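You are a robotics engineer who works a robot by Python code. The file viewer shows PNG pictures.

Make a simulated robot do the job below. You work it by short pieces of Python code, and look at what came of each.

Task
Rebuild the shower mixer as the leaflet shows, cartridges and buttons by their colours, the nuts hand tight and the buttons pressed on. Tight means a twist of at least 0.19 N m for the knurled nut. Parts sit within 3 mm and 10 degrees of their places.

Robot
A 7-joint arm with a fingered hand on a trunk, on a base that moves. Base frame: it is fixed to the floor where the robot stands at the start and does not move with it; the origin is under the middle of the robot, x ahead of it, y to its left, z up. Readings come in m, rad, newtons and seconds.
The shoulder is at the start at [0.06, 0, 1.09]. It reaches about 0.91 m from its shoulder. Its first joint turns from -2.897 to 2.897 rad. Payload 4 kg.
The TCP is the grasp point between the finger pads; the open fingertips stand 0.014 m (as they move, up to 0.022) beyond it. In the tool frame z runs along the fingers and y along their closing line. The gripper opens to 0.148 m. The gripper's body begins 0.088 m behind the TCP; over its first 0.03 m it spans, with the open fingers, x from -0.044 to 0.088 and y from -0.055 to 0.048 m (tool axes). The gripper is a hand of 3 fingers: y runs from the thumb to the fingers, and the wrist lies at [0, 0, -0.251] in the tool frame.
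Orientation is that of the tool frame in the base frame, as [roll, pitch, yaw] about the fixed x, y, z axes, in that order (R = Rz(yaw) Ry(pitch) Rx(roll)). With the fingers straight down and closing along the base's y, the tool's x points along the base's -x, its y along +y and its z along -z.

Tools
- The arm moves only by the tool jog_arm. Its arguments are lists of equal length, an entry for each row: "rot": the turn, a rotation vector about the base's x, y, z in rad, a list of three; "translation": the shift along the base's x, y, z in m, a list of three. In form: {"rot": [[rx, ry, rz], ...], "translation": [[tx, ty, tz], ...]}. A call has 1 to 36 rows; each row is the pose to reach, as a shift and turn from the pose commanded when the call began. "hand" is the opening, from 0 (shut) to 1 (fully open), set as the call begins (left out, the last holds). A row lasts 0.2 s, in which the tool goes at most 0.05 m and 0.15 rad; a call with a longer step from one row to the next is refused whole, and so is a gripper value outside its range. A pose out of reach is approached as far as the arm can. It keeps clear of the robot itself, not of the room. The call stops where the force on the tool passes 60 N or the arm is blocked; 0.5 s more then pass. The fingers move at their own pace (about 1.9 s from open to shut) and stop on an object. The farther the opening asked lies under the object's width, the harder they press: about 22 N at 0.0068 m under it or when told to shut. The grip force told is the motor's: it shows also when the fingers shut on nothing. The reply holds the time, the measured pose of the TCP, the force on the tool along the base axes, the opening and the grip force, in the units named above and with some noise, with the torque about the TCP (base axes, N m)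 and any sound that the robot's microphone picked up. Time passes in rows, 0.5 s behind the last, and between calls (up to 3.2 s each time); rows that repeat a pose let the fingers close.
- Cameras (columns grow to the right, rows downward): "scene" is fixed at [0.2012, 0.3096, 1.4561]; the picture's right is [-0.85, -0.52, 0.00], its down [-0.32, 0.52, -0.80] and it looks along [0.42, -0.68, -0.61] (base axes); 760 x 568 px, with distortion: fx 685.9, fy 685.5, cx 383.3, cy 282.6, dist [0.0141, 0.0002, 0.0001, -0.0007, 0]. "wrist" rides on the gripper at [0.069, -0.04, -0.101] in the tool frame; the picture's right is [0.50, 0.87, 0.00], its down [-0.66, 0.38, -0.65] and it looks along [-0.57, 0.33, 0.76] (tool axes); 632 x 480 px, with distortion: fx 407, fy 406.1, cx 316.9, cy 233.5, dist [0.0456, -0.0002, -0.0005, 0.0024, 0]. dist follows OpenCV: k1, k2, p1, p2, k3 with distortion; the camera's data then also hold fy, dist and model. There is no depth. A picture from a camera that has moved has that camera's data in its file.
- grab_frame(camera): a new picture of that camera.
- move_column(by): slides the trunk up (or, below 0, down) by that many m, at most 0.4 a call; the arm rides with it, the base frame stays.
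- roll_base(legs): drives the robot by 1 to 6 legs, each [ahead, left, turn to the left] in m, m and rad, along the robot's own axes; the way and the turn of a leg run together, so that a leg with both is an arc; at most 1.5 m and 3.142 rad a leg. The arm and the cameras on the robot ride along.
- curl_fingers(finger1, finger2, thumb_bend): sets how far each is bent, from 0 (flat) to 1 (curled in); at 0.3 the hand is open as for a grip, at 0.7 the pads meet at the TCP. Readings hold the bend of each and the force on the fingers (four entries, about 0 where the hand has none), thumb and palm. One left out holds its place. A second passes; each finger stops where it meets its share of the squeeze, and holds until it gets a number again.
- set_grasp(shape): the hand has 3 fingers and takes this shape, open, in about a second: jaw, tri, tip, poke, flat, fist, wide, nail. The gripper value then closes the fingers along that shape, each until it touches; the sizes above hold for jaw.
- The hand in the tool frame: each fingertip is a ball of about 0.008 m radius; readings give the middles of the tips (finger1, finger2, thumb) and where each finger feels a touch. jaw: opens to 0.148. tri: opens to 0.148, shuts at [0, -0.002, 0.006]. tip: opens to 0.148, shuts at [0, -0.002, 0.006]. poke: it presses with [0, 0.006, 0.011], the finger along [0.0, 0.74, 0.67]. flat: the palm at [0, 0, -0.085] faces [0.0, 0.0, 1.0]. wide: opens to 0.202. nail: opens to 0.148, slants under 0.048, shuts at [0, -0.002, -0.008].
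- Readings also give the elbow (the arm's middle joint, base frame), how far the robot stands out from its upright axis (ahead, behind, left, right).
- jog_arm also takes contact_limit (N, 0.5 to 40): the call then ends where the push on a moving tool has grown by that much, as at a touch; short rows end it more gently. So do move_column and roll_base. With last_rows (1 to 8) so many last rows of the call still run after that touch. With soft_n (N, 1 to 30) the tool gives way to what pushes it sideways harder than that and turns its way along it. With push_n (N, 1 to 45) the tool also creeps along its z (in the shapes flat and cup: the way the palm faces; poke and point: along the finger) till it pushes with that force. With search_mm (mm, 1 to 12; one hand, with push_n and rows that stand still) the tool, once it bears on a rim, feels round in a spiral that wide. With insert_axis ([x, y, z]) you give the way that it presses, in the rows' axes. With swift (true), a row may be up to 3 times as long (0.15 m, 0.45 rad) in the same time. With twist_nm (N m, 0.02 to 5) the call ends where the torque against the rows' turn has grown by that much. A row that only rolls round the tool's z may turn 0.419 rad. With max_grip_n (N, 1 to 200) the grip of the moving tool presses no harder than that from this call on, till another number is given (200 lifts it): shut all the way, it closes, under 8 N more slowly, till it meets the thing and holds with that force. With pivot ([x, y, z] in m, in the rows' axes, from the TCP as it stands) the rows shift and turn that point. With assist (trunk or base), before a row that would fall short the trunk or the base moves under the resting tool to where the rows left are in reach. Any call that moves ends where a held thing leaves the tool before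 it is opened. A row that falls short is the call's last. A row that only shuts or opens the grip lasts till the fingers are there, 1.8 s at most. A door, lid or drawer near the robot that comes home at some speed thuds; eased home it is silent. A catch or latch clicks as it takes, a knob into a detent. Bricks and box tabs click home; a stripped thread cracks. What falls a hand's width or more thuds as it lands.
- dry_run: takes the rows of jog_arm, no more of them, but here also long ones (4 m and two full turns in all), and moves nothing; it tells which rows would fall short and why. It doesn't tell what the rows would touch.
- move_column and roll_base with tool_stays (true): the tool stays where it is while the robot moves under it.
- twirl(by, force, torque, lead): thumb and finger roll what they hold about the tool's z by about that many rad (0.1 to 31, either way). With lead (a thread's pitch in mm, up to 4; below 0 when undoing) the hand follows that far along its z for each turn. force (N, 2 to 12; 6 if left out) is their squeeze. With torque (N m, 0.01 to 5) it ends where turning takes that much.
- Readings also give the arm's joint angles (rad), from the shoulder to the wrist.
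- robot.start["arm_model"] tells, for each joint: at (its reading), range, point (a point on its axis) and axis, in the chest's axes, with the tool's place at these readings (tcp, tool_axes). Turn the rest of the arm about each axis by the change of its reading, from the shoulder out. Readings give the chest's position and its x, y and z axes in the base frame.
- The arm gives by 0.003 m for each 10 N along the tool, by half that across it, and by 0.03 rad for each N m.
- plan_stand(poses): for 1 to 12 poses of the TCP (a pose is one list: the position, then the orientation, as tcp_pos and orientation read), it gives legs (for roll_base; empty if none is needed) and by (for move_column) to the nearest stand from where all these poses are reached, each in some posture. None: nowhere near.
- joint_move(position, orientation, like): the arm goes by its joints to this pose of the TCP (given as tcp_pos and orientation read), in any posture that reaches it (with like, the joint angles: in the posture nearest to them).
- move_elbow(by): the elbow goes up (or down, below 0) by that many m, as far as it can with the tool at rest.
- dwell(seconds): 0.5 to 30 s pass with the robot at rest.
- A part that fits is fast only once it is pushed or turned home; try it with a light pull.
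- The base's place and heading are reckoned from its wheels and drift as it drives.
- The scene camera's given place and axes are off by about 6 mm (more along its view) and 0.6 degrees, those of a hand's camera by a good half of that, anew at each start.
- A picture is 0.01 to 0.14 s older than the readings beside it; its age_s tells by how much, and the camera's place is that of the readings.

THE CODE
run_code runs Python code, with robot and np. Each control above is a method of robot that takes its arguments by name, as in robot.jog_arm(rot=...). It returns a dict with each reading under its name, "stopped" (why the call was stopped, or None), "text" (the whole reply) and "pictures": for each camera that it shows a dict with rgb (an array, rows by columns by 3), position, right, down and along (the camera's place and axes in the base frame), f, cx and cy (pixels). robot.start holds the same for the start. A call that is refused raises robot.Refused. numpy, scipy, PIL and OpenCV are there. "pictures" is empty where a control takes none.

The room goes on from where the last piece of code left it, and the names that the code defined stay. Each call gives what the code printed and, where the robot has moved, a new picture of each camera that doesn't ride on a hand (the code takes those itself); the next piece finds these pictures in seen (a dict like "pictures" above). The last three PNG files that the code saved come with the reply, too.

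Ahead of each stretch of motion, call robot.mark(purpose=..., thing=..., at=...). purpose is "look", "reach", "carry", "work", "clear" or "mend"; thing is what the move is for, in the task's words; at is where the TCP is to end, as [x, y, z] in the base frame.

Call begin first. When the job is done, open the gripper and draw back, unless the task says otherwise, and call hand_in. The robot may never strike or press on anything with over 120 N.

Request:
begin()

```text
The code runs in /workdir/runs/start0.
time_s: 0.0
tcp_pos: [0.2724, -0.2671, 1.1192]
orientation: [3.141, -0.001, -3.141]
force: [0.0, 0.0, 0.5]
ft_torque: [-0.04, 0.01, 0.0]
finger_gap: 0.148
finger_force: 0.1
shape: jaw
bend: [0.3, 0.3, 0.3]
finger forces: [0.0, 0.1, 0.1, 0.0, 0.0, 0.0]
fingertips: [[0.0705, 0.041, 0.0061], [-0.0714, 0.0412, 0.0064], [0.0, -0.0817, 0.0063]]
joint angles: [-0.15, -0.089, -0.99, 1.908, -0.077, 1.285, -2.388]
elbow: [0.055, -0.0323, 1.4284]
trunk travel left (down, up): [-0.525, 0.065]
robot x, y, heading: [0.0009, -0.0012, -0.002]
stands out: [0.355, 0.285, 0.312, 0.358]
chest position: [0.0005, 0.0003, 1.09]
chest axes: [[1.0, 0.0, 0.0], [0.0, 1.0, 0.0], [0.0, 0.0, 1.0]]
at 0 s; pictures: scene
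```

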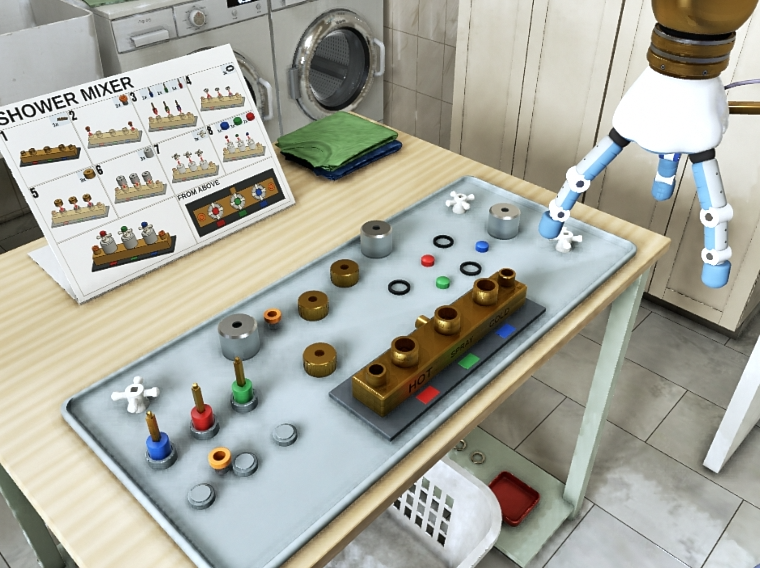

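```python
import numpy as np, cv2, os
from PIL import Image
print(os.getcwd())
print(robot.start.keys())
print(robot.start['arm_model'])
s=robot.grab_frame(camera='scene'); w=robot.grab_frame(camera='wrist')
print(s.keys()); 
for k,v in s['pictures']['scene'].items():
    if k!='rgb': print(k,v)
for k,v in w['pictures']['wrist'].items():
    if k!='rgb': print(k,v)
S0=s['pictures']['scene']; W0=w['pictures']['wrist']
def crop(p,x0,y0,x1,y1,sc,name):
    im=p['rgb'] if isinstance(p,dict) else p
    c=cv2.resize(np.ascontiguousarray(im[y0:y1,x0:x1]),None,fx=sc,fy=sc,interpolation=cv2.INTER_CUBIC)
    Image.fromarray(c).save(name)
Image.fromarray(W0['rgb']).save('w0.png')
crop(S0,0,30,310,310,4,'leaf.png')
crop(S0,90,170,640,530,2.5,'tray.png')
```

```text
/workdir/runs/start0
dict_keys(['stopped', 'text', 'time_s', 'tcp_pos', 'orientation', 'force', 'ft_torque', 'finger_gap', 'finger_force', 'shape', 'bend', 'finger forces', 'fingertips', 'joint angles', 'elbow', 'trunk travel left (down, up)', 'robot x, y, heading', 'stands out', 'chest position', 'chest axes', 'pictures', 'arm_model'])
{'at': [-0.14957, -0.08884, -0.9903, 1.90712, -0.07732, 1.28421, -2.38778], 'range': [[-2.86234, 2.86234], [-1.46608, 2.05949], [-2.56563, 2.56563], [0.03491, 2.56563], [-2.86234, 2.86234], [-2.00713, 2.00713], [-3.00197, 3.00197]], 'point': [[0.06, 0.0, -0.1617], [0.06, 0.0, 0.0002], [0.0512, -0.0014, 0.1008], [0.0547, -0.0317, 0.3372], [0.1277, -0.1135, 0.3429], [0.272, -0.2673, 0.2807], [0.272, -0.2673, 0.2107]], 'axis': [[0.0, 0.0, -1.0], [-0.149, 0.9888, 0.0], [-0.0878, -0.0132, 0.9961], [0.7419, 0.6664, 0.0743], [0.6565, -0.6993, -0.2828], [0.7291, 0.6844, 0.0001], [-0.0001, 0.0002, -1.0]], 'slides': [False, False, False, False, False, False, False], 'tcp': [0.272, -0.2672, 0.03], 'tool_axes':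 [[-1.0, 0.0001, 0.0001], [0.0001, 1.0, 0.0002], [-0.0001, 0.0002, -1.0]]}
dict_keys(['stopped', 'text', 'taken', 'pictures'])
position [0.2012 0.3096 1.4561]
right [-0.852  -0.5235  0.    ]
down [-0.3169  0.5157 -0.796 ]
along [ 0.4168 -0.6782 -0.6052]
f 685.9
cx 383.3
cy 282.6
fy 685.5
dist [ 0.0141  0.0002  0.0001 -0.0007  0.    ]
model radial
age_s 0.032
position [ 0.2025 -0.3064  1.2204]
right [-4.999e-01  8.661e-01  8.000e-04]
down [0.6563 0.3782 0.6529]
along [ 0.5651  0.3268 -0.7575]
f 407.0
cx 316.9
cy 233.5
fy 406.1
dist [ 0.0456 -0.0002 -0.0005  0.0024  0.    ]
model radial
age_s 0.029
at 0 s; pictures: w0.png, leaf.png, tray.png
```

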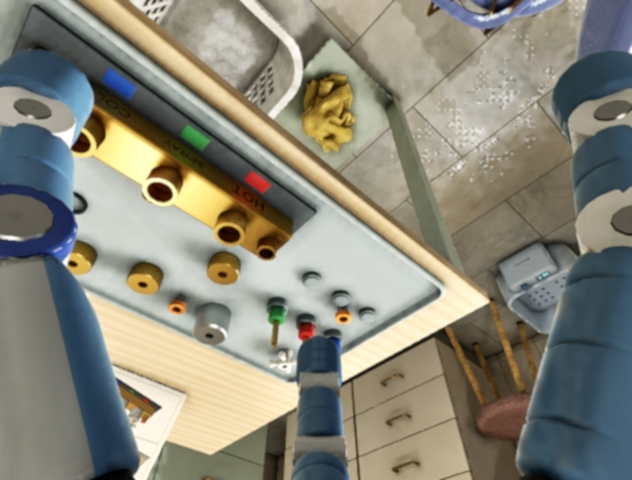

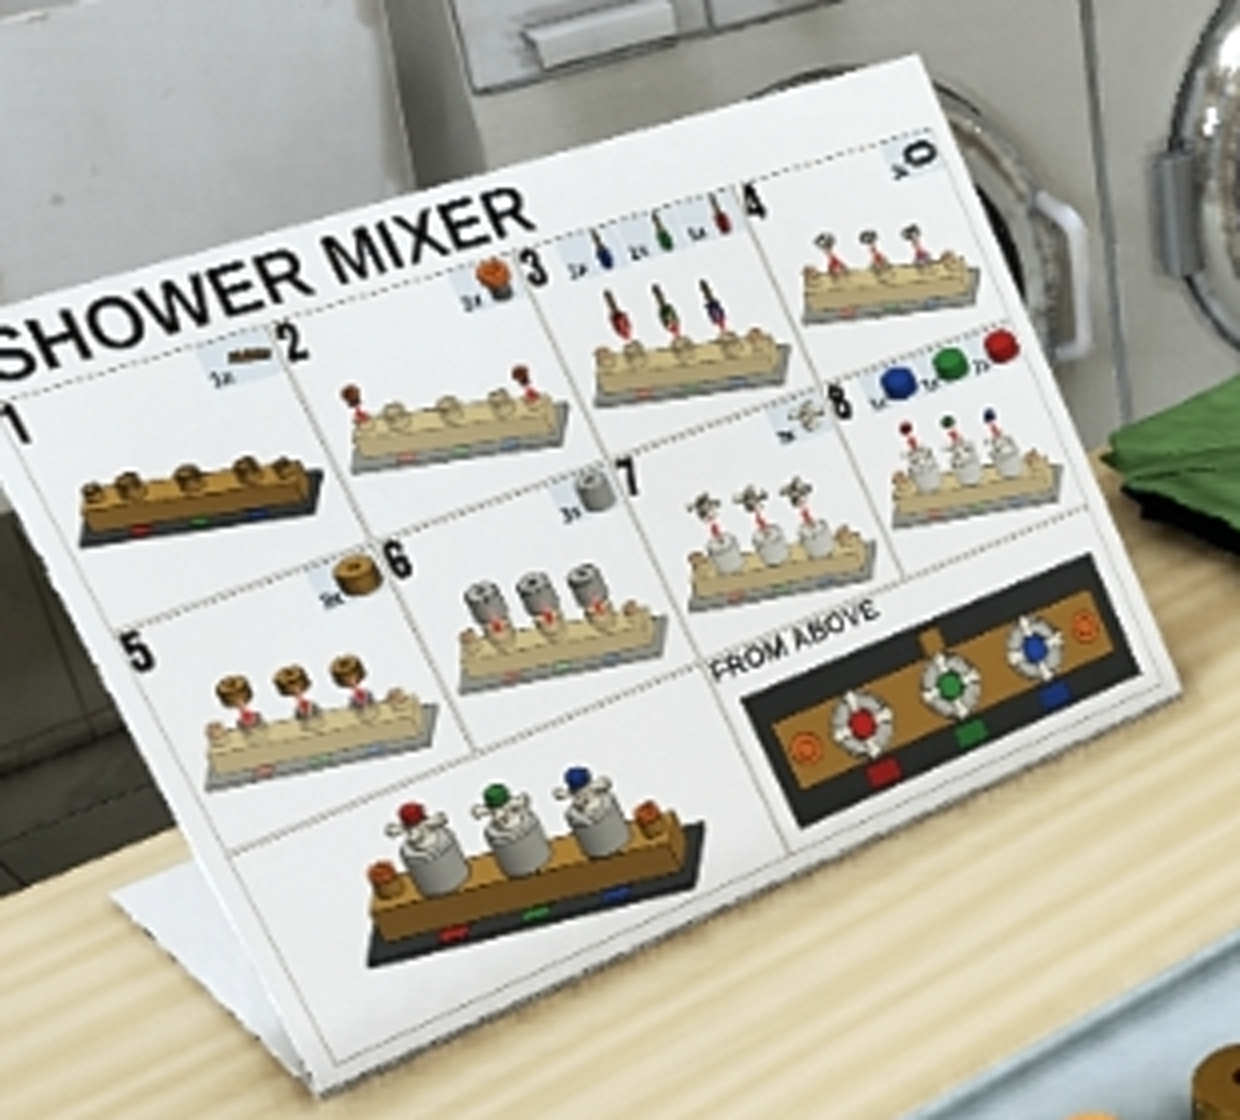

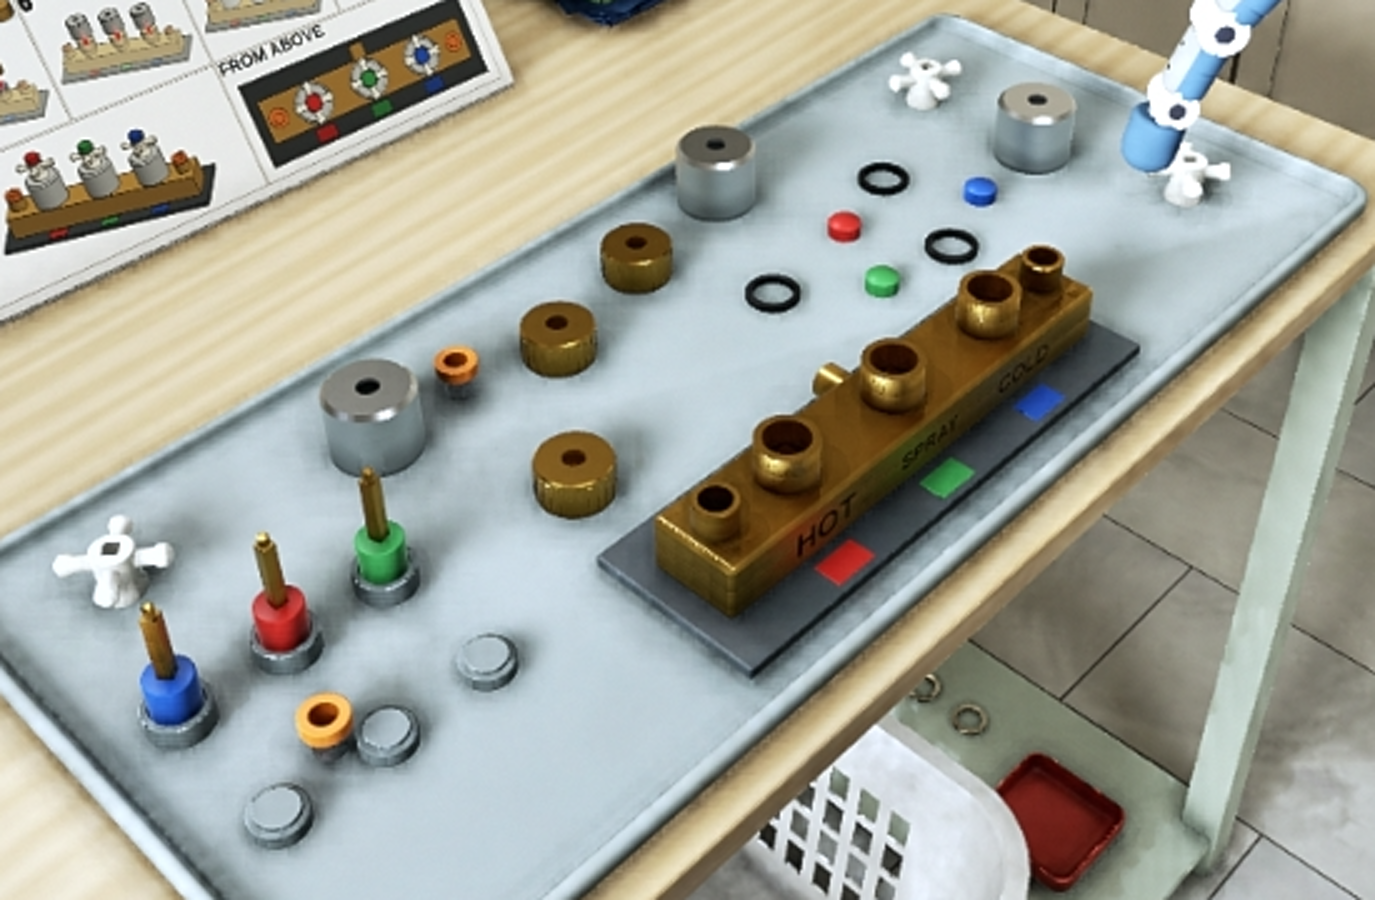

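```python
from scipy.spatial.transform import Rotation as Rot
def grab(cam,n=1):
    ps=[robot.grab_frame(camera=cam)['pictures'][cam] for _ in range(n)]
    p=dict(ps[-1]); 
    if n>1:
        p['rgb']=np.mean([q['rgb'].astype(float) for q in ps],0).round().astype(np.uint8)
        for k in ['position','right','down','along']: p[k]=np.mean([q[k] for q in ps],0)
    return p
S0=grab('scene',12); W0=grab('wrist',8)
def camR(p):
    M=np.array([p['right'],p['down'],p['along']],float).T
    U,_,Vt=np.linalg.svd(M); return U@Vt
def Kof(p): return np.array([[p['f'],0,p['cx']],[0,p['fy'],p['cy']],[0,0,1.]])
def ray(p,u,v):
    n=cv2.undistortPoints(np.array([[[u,v]]],float),Kof(p),np.array(p['dist'],float))[0,0]
    d=camR(p)@np.array([n[0],n[1],1.]); return np.array(p['position'],float),d/np.linalg.norm(d)
def proj(p,X):
    X=np.atleast_2d(np.array(X,float)); Xc=(X-np.array(p['position']))@camR(p)
    uv,_=cv2.projectPoints(Xc,np.zeros(3),np.zeros(3),Kof(p),np.array(p['dist'],float)); return uv[:,0]
def onz(p,u,v,z):
    o,d=ray(p,u,v); return o+d*(z-o[2])/d[2]
def tri(*obs):
    A=np.zeros((3,3));b=np.zeros(3);rs=[]
    for p,u,v in obs:
        o,d=ray(p,u,v);M=np.eye(3)-np.outer(d,d);A+=M;b+=M@o;rs.append((o,M))
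    X=np.linalg.solve(A,b); return X,[float(np.linalg.norm(M@(X-o))) for o,M in rs]
crop(S0,0,60,160,230,8,'a.png'); crop(S0,130,40,300,250,6,'b.png'); crop(S0,100,300,320,520,6,'c.png')
np.set_printoptions(precision=4,suppress=True,linewidth=150)
for nm,a,b in [('red',(427.5,394.5),(258,182)),('green',(468.5,361),(195,137)),('blue',(506,331),(119,83)),('nut',(319.5,353),(224,268)),('hot',(404.5,344.5),(230,232)),('spray',(446.5,313),(160,191)),('port',(376,369.5),(266,252)),('disc',(285,432),(312,279)),('disc3',(201,493),(367,315))]:
    print(nm,*tri((S0,*a),(W0,*b)))
```

```text
red [ 0.4684 -0.2332  0.8195] [0.0012699936352599246, 0.001269993635259933]
green [ 0.451  -0.3159  0.8184] [0.0017452674099468612, 0.0017452674099468185]
blue [ 0.4329 -0.3987  0.8179] [0.001730802558179863, 0.0017308025581802254]
nut [ 0.6215 -0.216   0.8257] [0.0042987291329209575, 0.004298729132920845]
hot [ 0.5084 -0.243   0.8765] [0.0023208499716717785, 0.0023208499716716115]
spray [ 0.4926 -0.3257  0.8759] [0.0021523012339529366, 0.0021523012339529734]
port [ 0.5198 -0.1931  0.8706] [0.0010267423162264775, 0.0010267423162263864]
disc [ 0.5863 -0.0938  0.8151] [0.001481546328599045, 0.0014815463285989942]
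disc3 [0.6124 0.0219 0.816 ] [7.33391768664447e-05, 7.333917686628935e-05]
at 0 s; pictures: a.png, b.png, c.png
```

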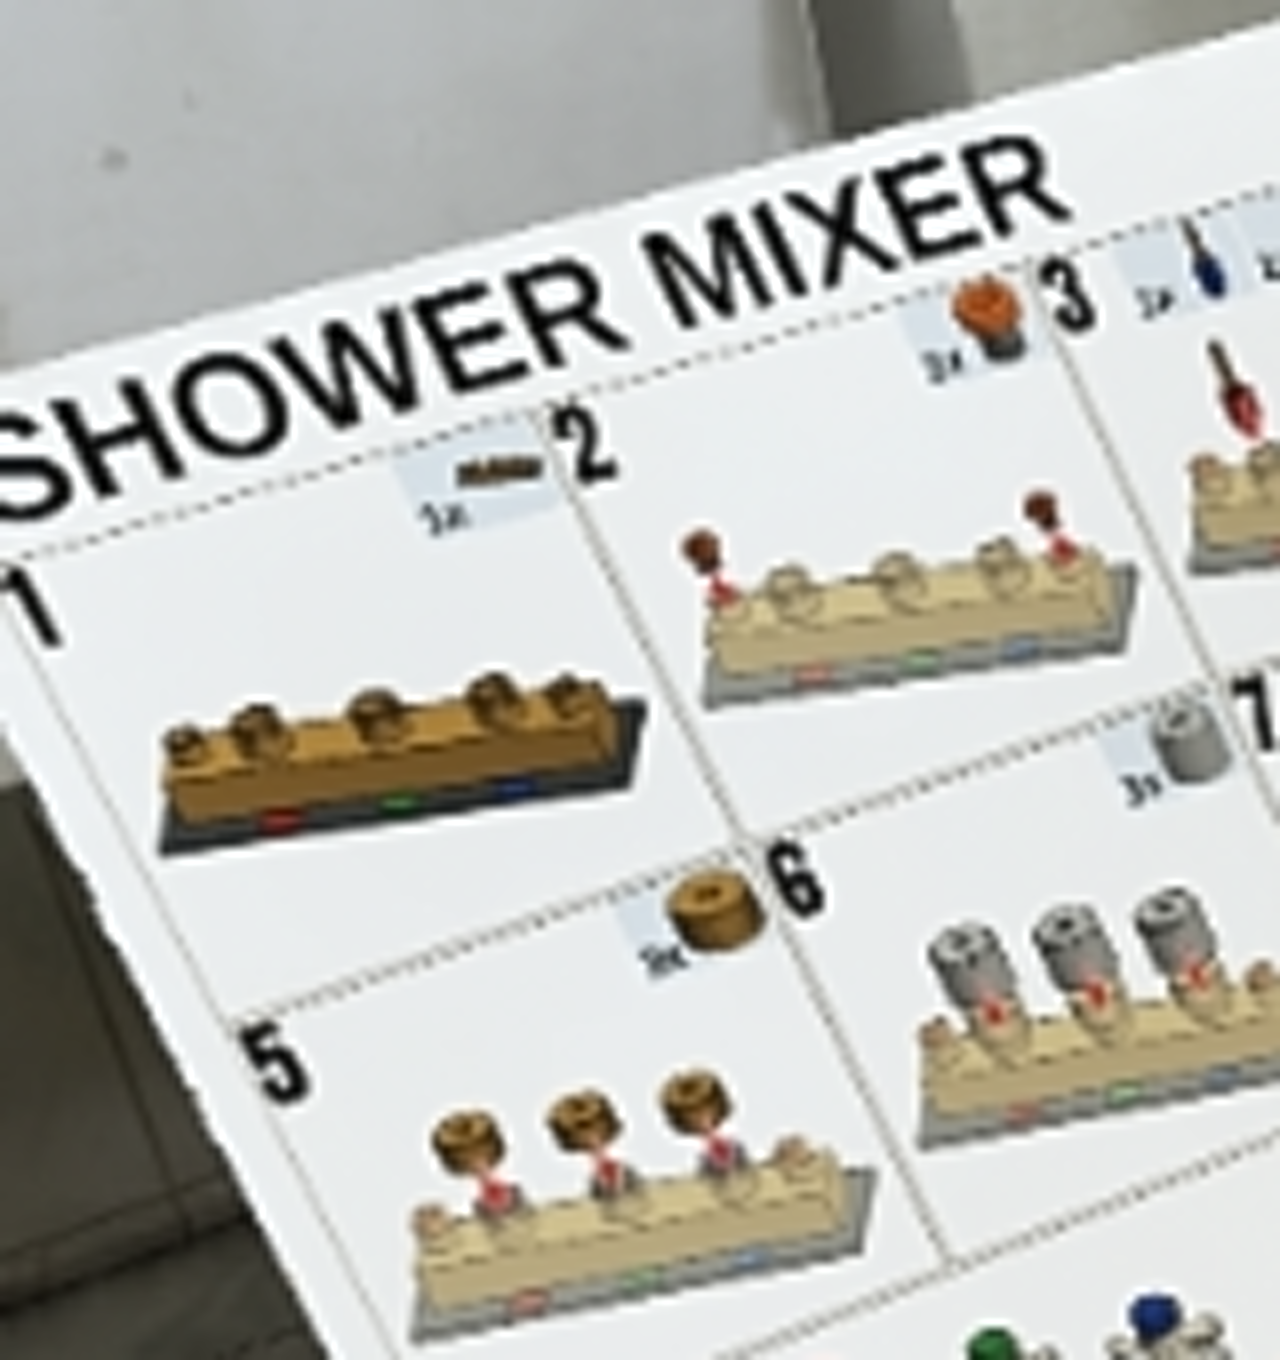

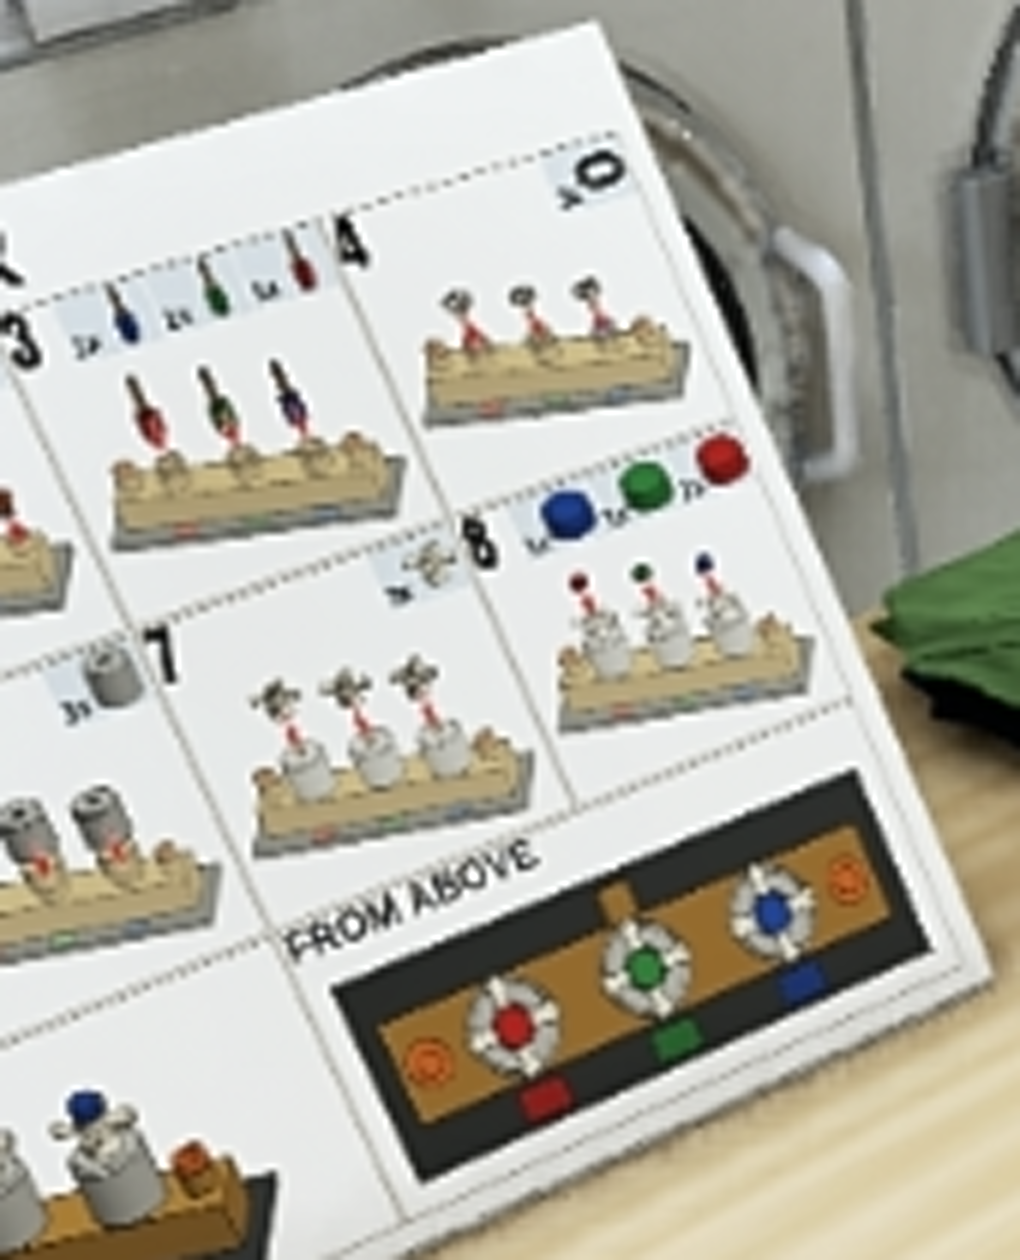

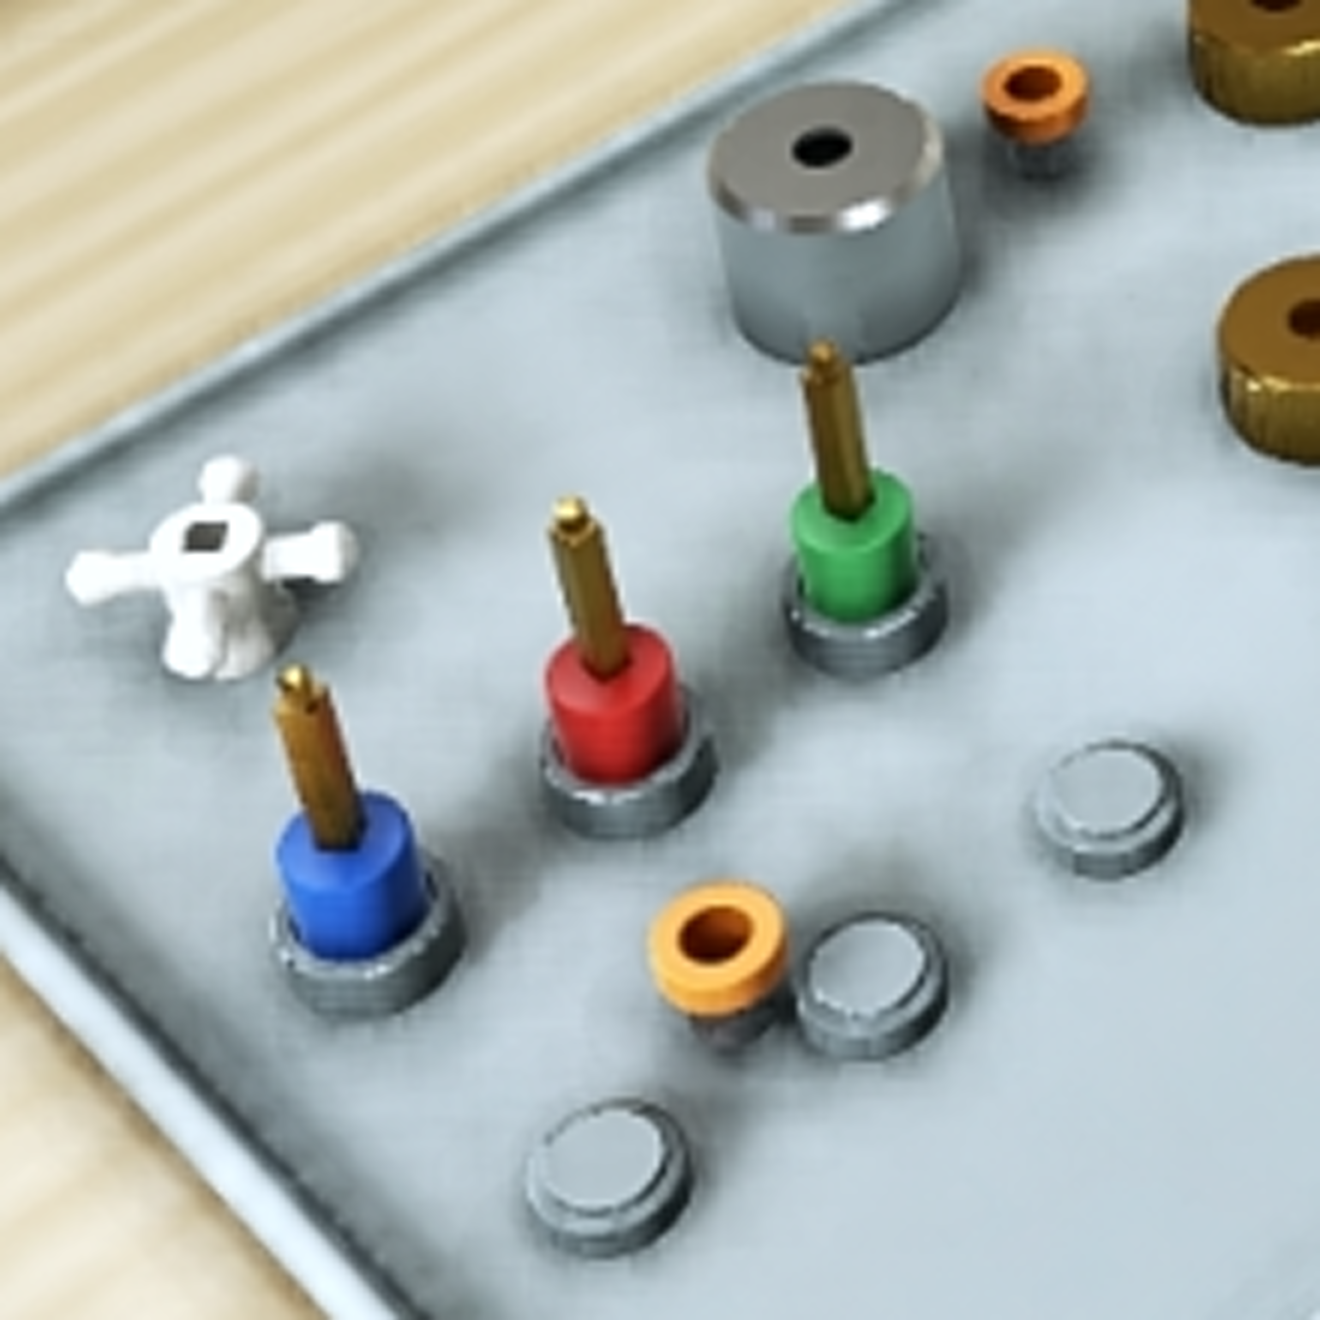

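```python
crop(S0,340,170,600,330,5,'a.png'); crop(S0,290,240,560,450,5,'b.png'); crop(W0,60,140,400,400,4,'c.png')
zt=0.808
P={'filterA':(219,456,.83),'filterB':(273,314.5,.83),'cartB':(157,442,.845),'cartR':(201.5,414,.845),'cartG':(242,386,.845),
'ring1':(399,287,.812),'ring2':(470.5,268,.812),'ring3':(443,241,.812),'nut1':(319.5,353,.83),'nut2':(313,299,.83),'nut3':(344.5,267,.83),
'sl1':(237.5,325,.85),'sl2':(376,228,.85),'sl3':(505,210,.85),'h1':(134,389.5,.835),'h2':(460,196,.835),'h3':(567,233,.835),
'bR':(427.5,259,.818),'bG':(443,281,.818),'bB':(482,245,.818),'port1':(376,369.5,.871),'hot':(404.5,344.5,.876),'spray':(446.5,313,.876),'cold':(485.5,285,.876),'port2':(507,273.5,.871)}
for k,(u,v,z) in P.items():
    X=onz(S0,u,v,z); print(k,X,np.hypot(X[0]-.06,X[1]).round(3))
for nm,u,v,z in [('tabcorner',671,240,.80),('tabedge',320,560,.80),('tray1',636,248,.815),('tray2',470,177,.815),('tray3',62,408,.815),('leafL',79,303,.80),('leafR',296,203,.80),('leg',570,515,0.1)]:
    print(nm,onz(S0,u,v,z))
print(onz(W0,490,300,.80),onz(W0,445,293,.815),onz(W0,130,0,.80))
```

```text
filterA [ 0.6209 -0.0189  0.83  ] 0.561
filterB [ 0.7266 -0.2462  0.83  ] 0.711
cartB [0.6836 0.0106 0.845 ] 0.624
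cartR [ 0.6703 -0.0462  0.845 ] 0.612
cartG [ 0.6599 -0.1057  0.845 ] 0.609
ring1 [ 0.6183 -0.4153  0.812 ] 0.696
ring2 [ 0.5463 -0.5178  0.812 ] 0.71
ring3 [ 0.6197 -0.5636  0.812 ] 0.794
nut1 [ 0.6236 -0.2159  0.83  ] 0.604
nut2 [ 0.6991 -0.3044  0.83  ] 0.708
nut3 [ 0.7047 -0.3946  0.83  ] 0.756
sl1 [ 0.7366 -0.1861  0.85  ] 0.702
sl2 [ 0.7057 -0.4887  0.85  ] 0.81
sl3 [ 0.5493 -0.651   0.85  ] 0.814
h1 [ 0.7773 -0.0383  0.835 ] 0.718
h2 [ 0.6461 -0.6772  0.835 ] 0.896
h3 [ 0.4412 -0.6607  0.835 ] 0.763
bR [ 0.6128 -0.4962  0.818 ] 0.743
bG [ 0.5643 -0.4571  0.818 ] 0.681
bB [ 0.5552 -0.5787  0.818 ] 0.762
port1 [ 0.5208 -0.1936  0.871 ] 0.5
hot [ 0.5112 -0.2454  0.876 ] 0.514
spray [ 0.4948 -0.3276  0.876 ] 0.544
cold [ 0.4766 -0.4102  0.876 ] 0.585
port2 [ 0.4642 -0.4573  0.871 ] 0.61
tabcorner [ 0.2952 -0.7874  0.8   ]
tabedge [0.4612 0.0108 0.8   ]
tray1 [ 0.3364 -0.7079  0.815 ]
tray2 [ 0.6766 -0.7846  0.815 ]
tray3 [0.8475 0.0189 0.815 ]
leafL [ 1.0191 -0.1406  0.8   ]
leafR [ 0.92   -0.5494  0.8   ]
leg [ 0.3223 -0.6923  0.1   ]
[0.5003 0.179  0.8   ] [0.5114 0.093  0.815 ] [ 0.3599 -0.4096  0.8   ]
at 0 s; pictures: a.png, b.png, c.png
```

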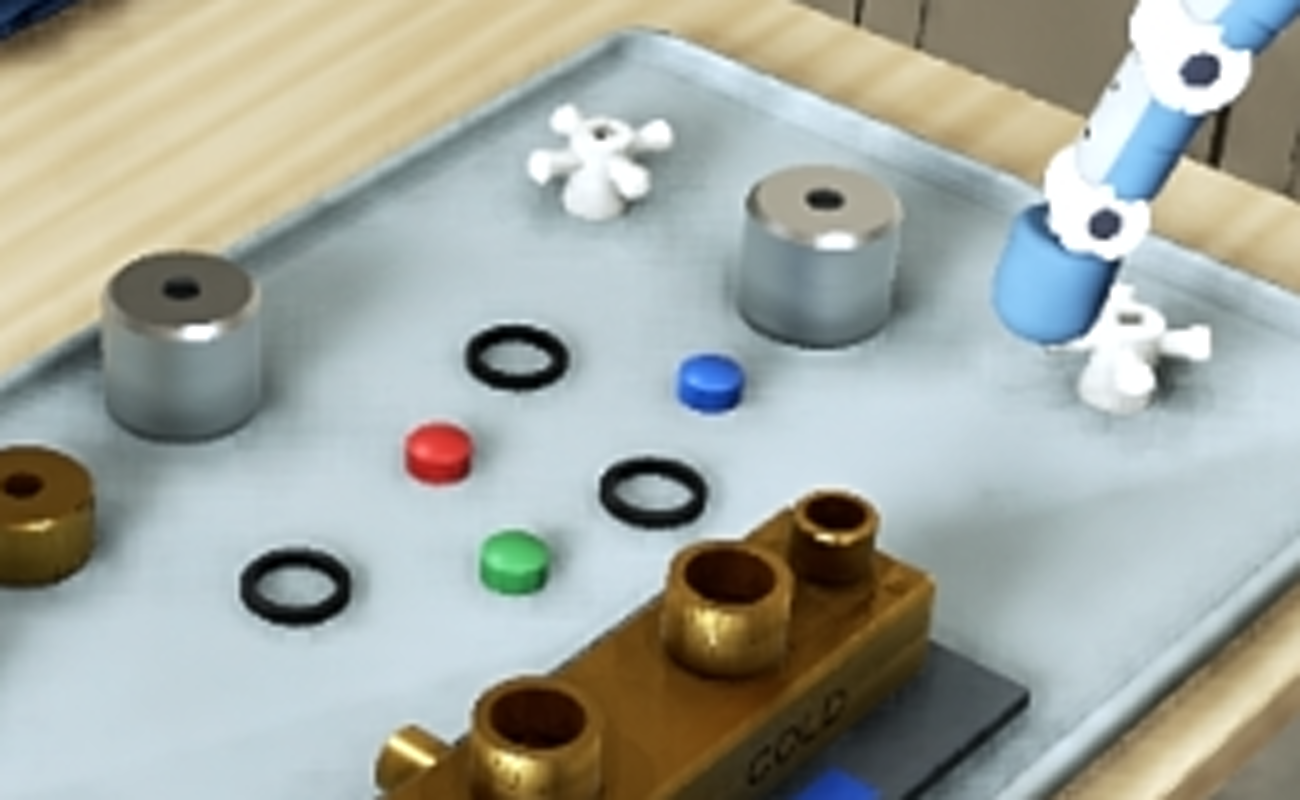

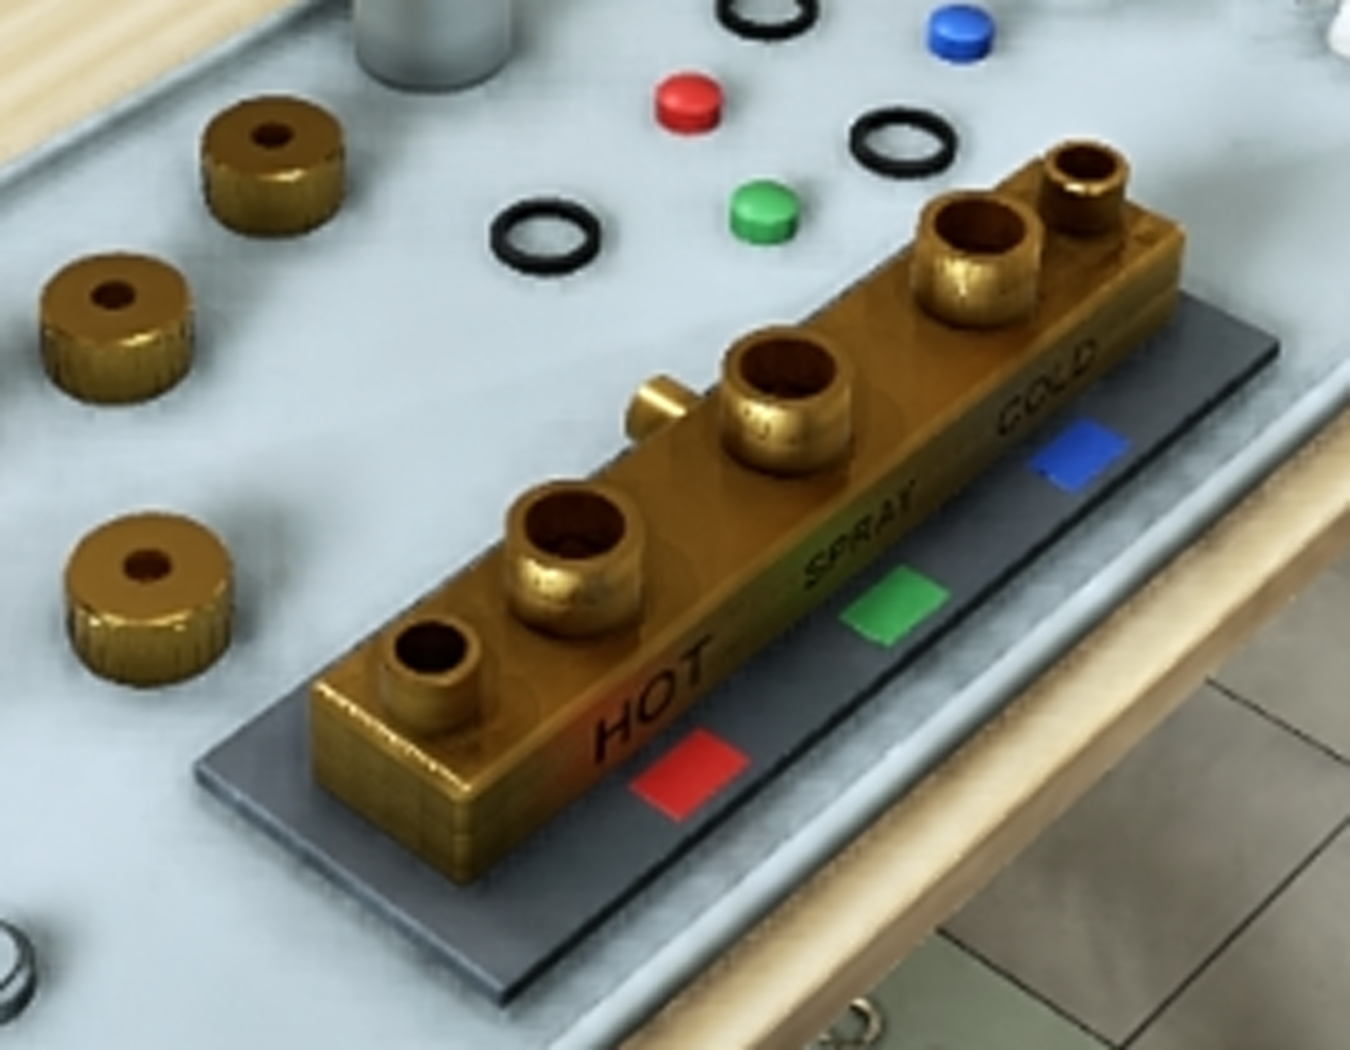

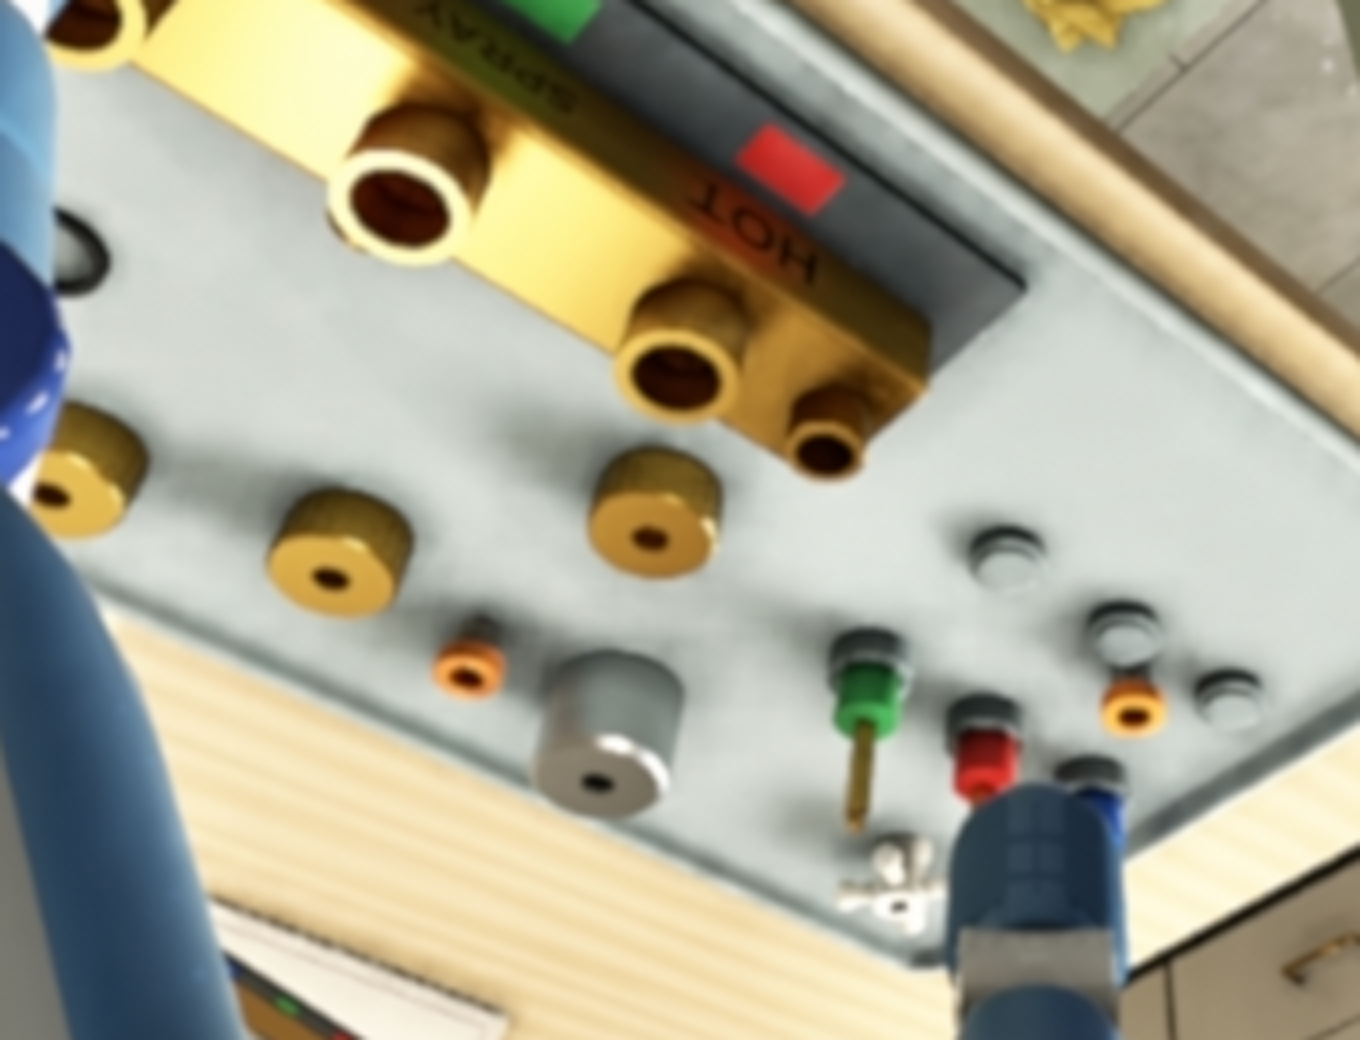

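```python
POS={k:onz(S0,*v) for k,v in P.items()}
th=np.radians(-11.7); U=np.array([np.cos(th),np.sin(th),0]); V=np.array([-np.sin(th),np.cos(th),0])
def ori(yaw): return [np.pi,0,np.pi+yaw]
keys=['h1','h2','h3','sl2','sl3','cartB','filterB','ring3','port1','port2']
r=robot.plan_stand(poses=[list(map(float,POS[k]))+ori(th) for k in keys]); print(r['text'])
r=robot.plan_stand(poses=[list(map(float,POS[k]))+ori(th) for k in keys[2:]]); print(r['text'])
r=robot.plan_stand(poses=[list(map(float,POS[k]+[0,0,dz]))+ori(th) for k in keys[:5] for dz in (0,.1)]); print(r['text'])
tcp=np.array(robot.start['tcp_pos'])
for d in (0.62,0.64,0.65,0.66,0.67):
    r=robot.dry_run(rot=[[0,0,0]],translation=[list(np.array([0.06+d,0,0.84])-tcp)]); print(d,r['text'])
Image.fromarray(cv2.resize(W0['rgb'],None,fx=2,fy=2,interpolation=cv2.INTER_CUBIC)).save('a.png')
crop(S0,380,380,760,568,3,'b.png')
```

```text
legs: [[0.15, -0.225, 0.0]]
by: 0.0
legs: [[0.15, -0.225, 0.0]]
by: 0.0
legs: [[0.15, -0.225, 0.0], [0.0, 0.0, -0.262]]
by: 0.0
0.62 every row is in reach
fingertips at the last pose, as now bent (base frame): [[0.609, 0.041, 0.835], [0.751, 0.041, 0.835], [0.68, -0.082, 0.835]]
0.64 every row is in reach
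fingertips at the last pose, as now bent (base frame): [[0.629, 0.041, 0.835], [0.771, 0.041, 0.835], [0.7, -0.082, 0.835]]
0.65 every row is in reach
fingertips at the last pose, as now bent (base frame): [[0.639, 0.041, 0.835], [0.781, 0.041, 0.835], [0.71, -0.082, 0.835]]
0.66 every row is in reach
fingertips at the last pose, as now bent (base frame): [[0.649, 0.041, 0.835], [0.791, 0.041, 0.835], [0.72, -0.082, 0.835]]
0.67 would fall short: row 1 (row 1: the arm is stretched; short by 0.007 m and 0.0 rad; no clear posture reaches the last pose from here; it does with the base 0.1 m ahead and 0.0 to the left; it does with the tool turned by [0.0, -0.262, 0.0] rad about the base axes; with assist the robot looks for a place from which the rows are in reach)
fingertips at the last pose, as now bent (base frame): [[0.659, 0.041, 0.835], [0.801, 0.041, 0.835], [0.73, -0.082, 0.835]]
at 0 s; pictures: scene, a.png, b.png
```

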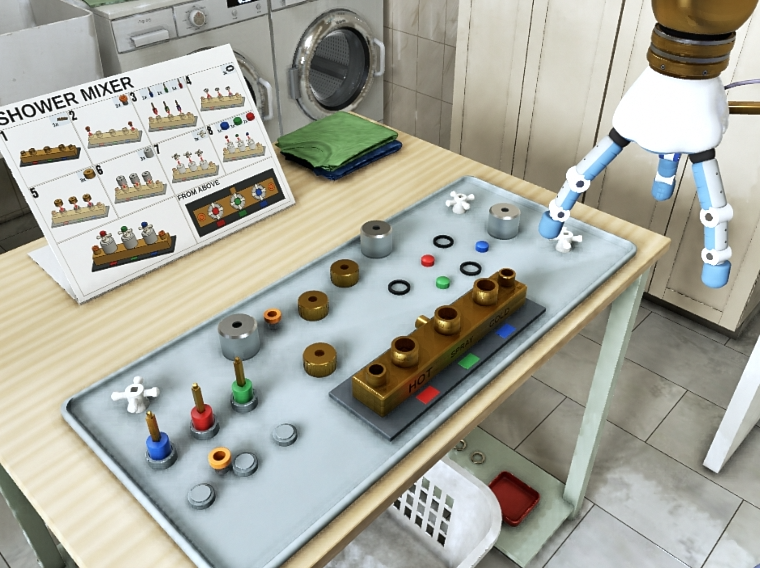

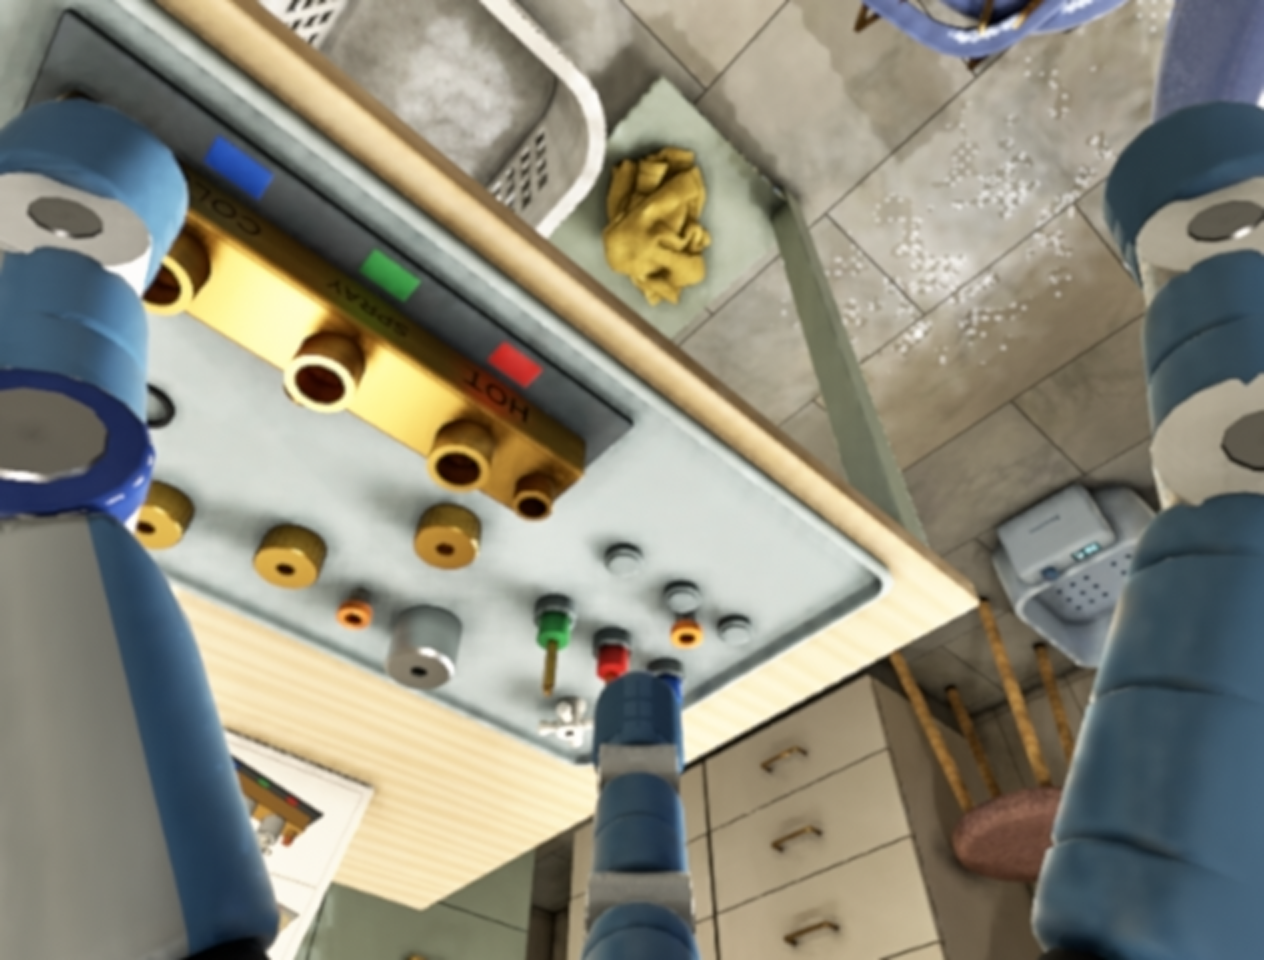

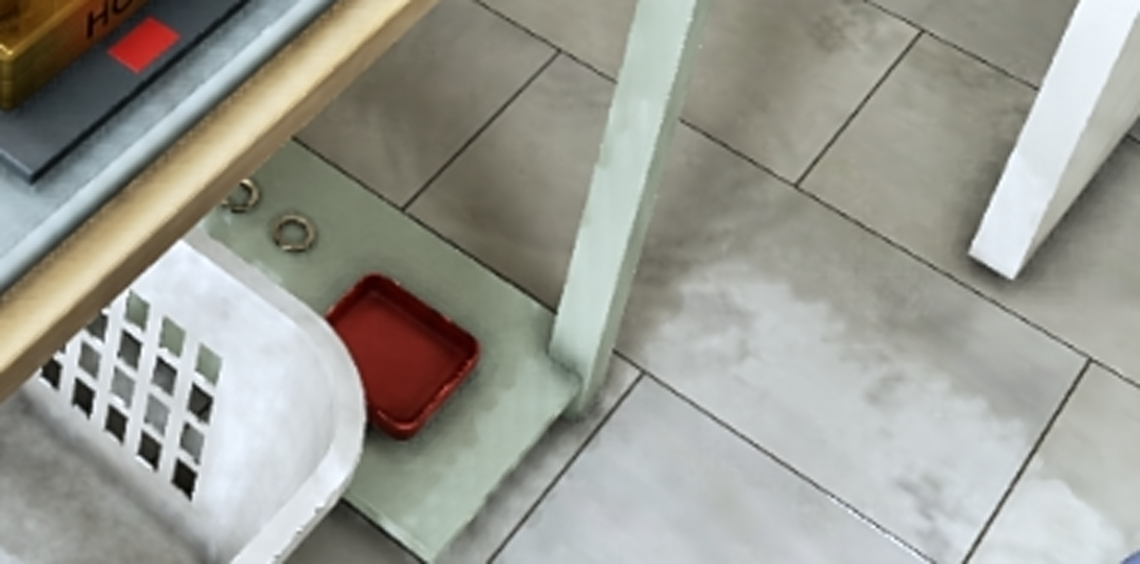

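```python
def uv(X): return np.array([X@U,X@V,X[2]])
for z in (0,.1,.2,.25,.3,.35,.4):
    print(z,'scene basket',uv(onz(S0,499,530,z)),uv(onz(S0,470,562,z)),'wrist',uv(onz(W0,292,40,z)),uv(onz(W0,250,4,z)))
for z in (0,.1,.2,.3):
    print(z,'blue',onz(W0,490,28,z),onz(W0,435,8,z),onz(W0,580,20,z),'shelf',uv(onz(S0,523,567,z)),uv(onz(W0,331,38,z)),'white',onz(S0,715,472,z))
print(robot.start['text'])
```

```text
0 scene basket [ 0.5809 -0.5316  0.    ] [ 0.5811 -0.4194  0.    ] wrist [ 0.5593 -0.0852  0.    ] [ 0.5656 -0.2231  0.    ]
0.1 scene basket [ 0.5502 -0.4715  0.1   ] [ 0.5504 -0.3669  0.1   ] wrist [ 0.5348 -0.0994  0.1   ] [ 0.5406 -0.226   0.1   ]
0.2 scene basket [ 0.5195 -0.4114  0.2   ] [ 0.5197 -0.3145  0.2   ] wrist [ 0.5103 -0.1137  0.2   ] [ 0.5156 -0.229   0.2   ]
0.25 scene basket [ 0.5042 -0.3813  0.25  ] [ 0.5044 -0.2883  0.25  ] wrist [ 0.4981 -0.1208  0.25  ] [ 0.5031 -0.2304  0.25  ]
0.3 scene basket [ 0.4888 -0.3512  0.3   ] [ 0.489  -0.2621  0.3   ] wrist [ 0.4859 -0.1279  0.3   ] [ 0.4906 -0.2319  0.3   ]
0.35 scene basket [ 0.4735 -0.3212  0.35  ] [ 0.4737 -0.2359  0.35  ] wrist [ 0.4736 -0.135   0.35  ] [ 0.4781 -0.2334  0.35  ]
0.4 scene basket [ 0.4582 -0.2911  0.4   ] [ 0.4583 -0.2097  0.4   ] wrist [ 0.4614 -0.1421  0.4   ] [ 0.4656 -0.2349  0.4   ]
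0 blue [0.2392 0.2576 0.    ] [0.2746 0.0957 0.    ] [ 0.112   0.4502 -0.    ] shelf [ 0.4864 -0.4921  0.    ] [ 0.4835 -0.0074  0.    ] white [ 0.0579 -1.0834  0.    ]
0.1 blue [0.2362 0.2114 0.1   ] [0.2687 0.0628 0.1   ] [0.1194 0.3882 0.1   ] shelf [ 0.4622 -0.4347  0.1   ] [ 0.4652 -0.028   0.1   ] white [ 0.0678 -0.9877  0.1   ]
0.2 blue [0.2332 0.1652 0.2   ] [0.2628 0.0298 0.2   ] [0.1268 0.3262 0.2   ] shelf [ 0.438  -0.3772  0.2   ] [ 0.4469 -0.0486  0.2   ] white [ 0.0776 -0.8921  0.2   ]
0.3 blue [0.2302 0.119  0.3   ] [ 0.2569 -0.0031  0.3   ] [0.1343 0.2642 0.3   ] shelf [ 0.4138 -0.3198  0.3   ] [ 0.4286 -0.0693  0.3   ] white [ 0.0874 -0.7964  0.3   ]
time_s: 0.0
tcp_pos: [0.2724, -0.2671, 1.1192]
orientation: [3.141, -0.001, -3.141]
force: [0.0, 0.0, 0.5]
ft_torque: [-0.04, 0.01, 0.0]
finger_gap: 0.148
finger_force: 0.1
shape: jaw
bend: [0.3, 0.3, 0.3]
finger forces: [0.0, 0.1, 0.1, 0.0, 0.0, 0.0]
fingertips: [[0.0705, 0.041, 0.0061], [-0.0714, 0.0412, 0.0064], [0.0, -0.0817, 0.0063]]
joint angles: [-0.15, -0.089, -0.99, 1.908, -0.077, 1.285, -2.388]
elbow: [0.055, -0.0323, 1.4284]
trunk travel left (down, up): [-0.525, 0.065]
robot x, y, heading: [0.0009, -0.0012, -0.002]
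stands out: [0.355, 0.285, 0.312, 0.358]
chest position: [0.0005, 0.0003, 1.09]
chest axes: [[1.0, 0.0, 0.0], [0.0, 1.0, 0.0], [0.0, 0.0, 1.0]]
at 0 s; pictures: none, as the robot has not moved
```

```python
robot.mark(purpose='reach',thing='shower mixer parts',at=[0.25,-0.53,1.12])
r=robot.roll_base(legs=[[0.0586,-0.2122,-0.204]]); print(r['text'])
S1=grab('scene',6); W1=grab('wrist',6)
Image.fromarray(cv2.resize(W1['rgb'],None,fx=2,fy=2,interpolation=cv2.INTER_CUBIC)).save('a.png')
print(S1['position'],S1['along'])
```

```text
time_s: 1.8
tcp_pos: [0.2463, -0.5333, 1.1191]
orientation: [3.14, -0.001, 2.93]
force: [0.2, 0.3, 0.2]
ft_torque: [-0.01, 0.02, 0.01]
finger_gap: 0.148
finger_force: 0.0
shape: jaw
bend: [0.3, 0.3, 0.3]
finger forces: [0.0, 0.1, 0.0, 0.0, 0.1, 0.0]
fingertips: [[0.0705, 0.041, 0.0061], [-0.0714, 0.0412, 0.0064], [0.0, -0.0817, 0.0063]]
joint angles: [-0.15, -0.089, -0.991, 1.908, -0.077, 1.285, -2.388]
elbow: [0.0835, -0.2596, 1.4287]
trunk travel left (down, up): [-0.525, 0.065]
robot x, y, heading: [0.0342, -0.2163, -0.214]
stands out: [0.355, 0.34, 0.325, 0.357]
chest position: [0.037, -0.2156, 1.0913]
chest axes: [[0.9775, -0.211, 0.0001], [0.211, 0.9775, -0.0008], [0.0001, 0.0008, 1.0]]
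[0.2012 0.3096 1.4561] [ 0.4168 -0.6782 -0.6052]
at 2 s; pictures: scene, a.png
```

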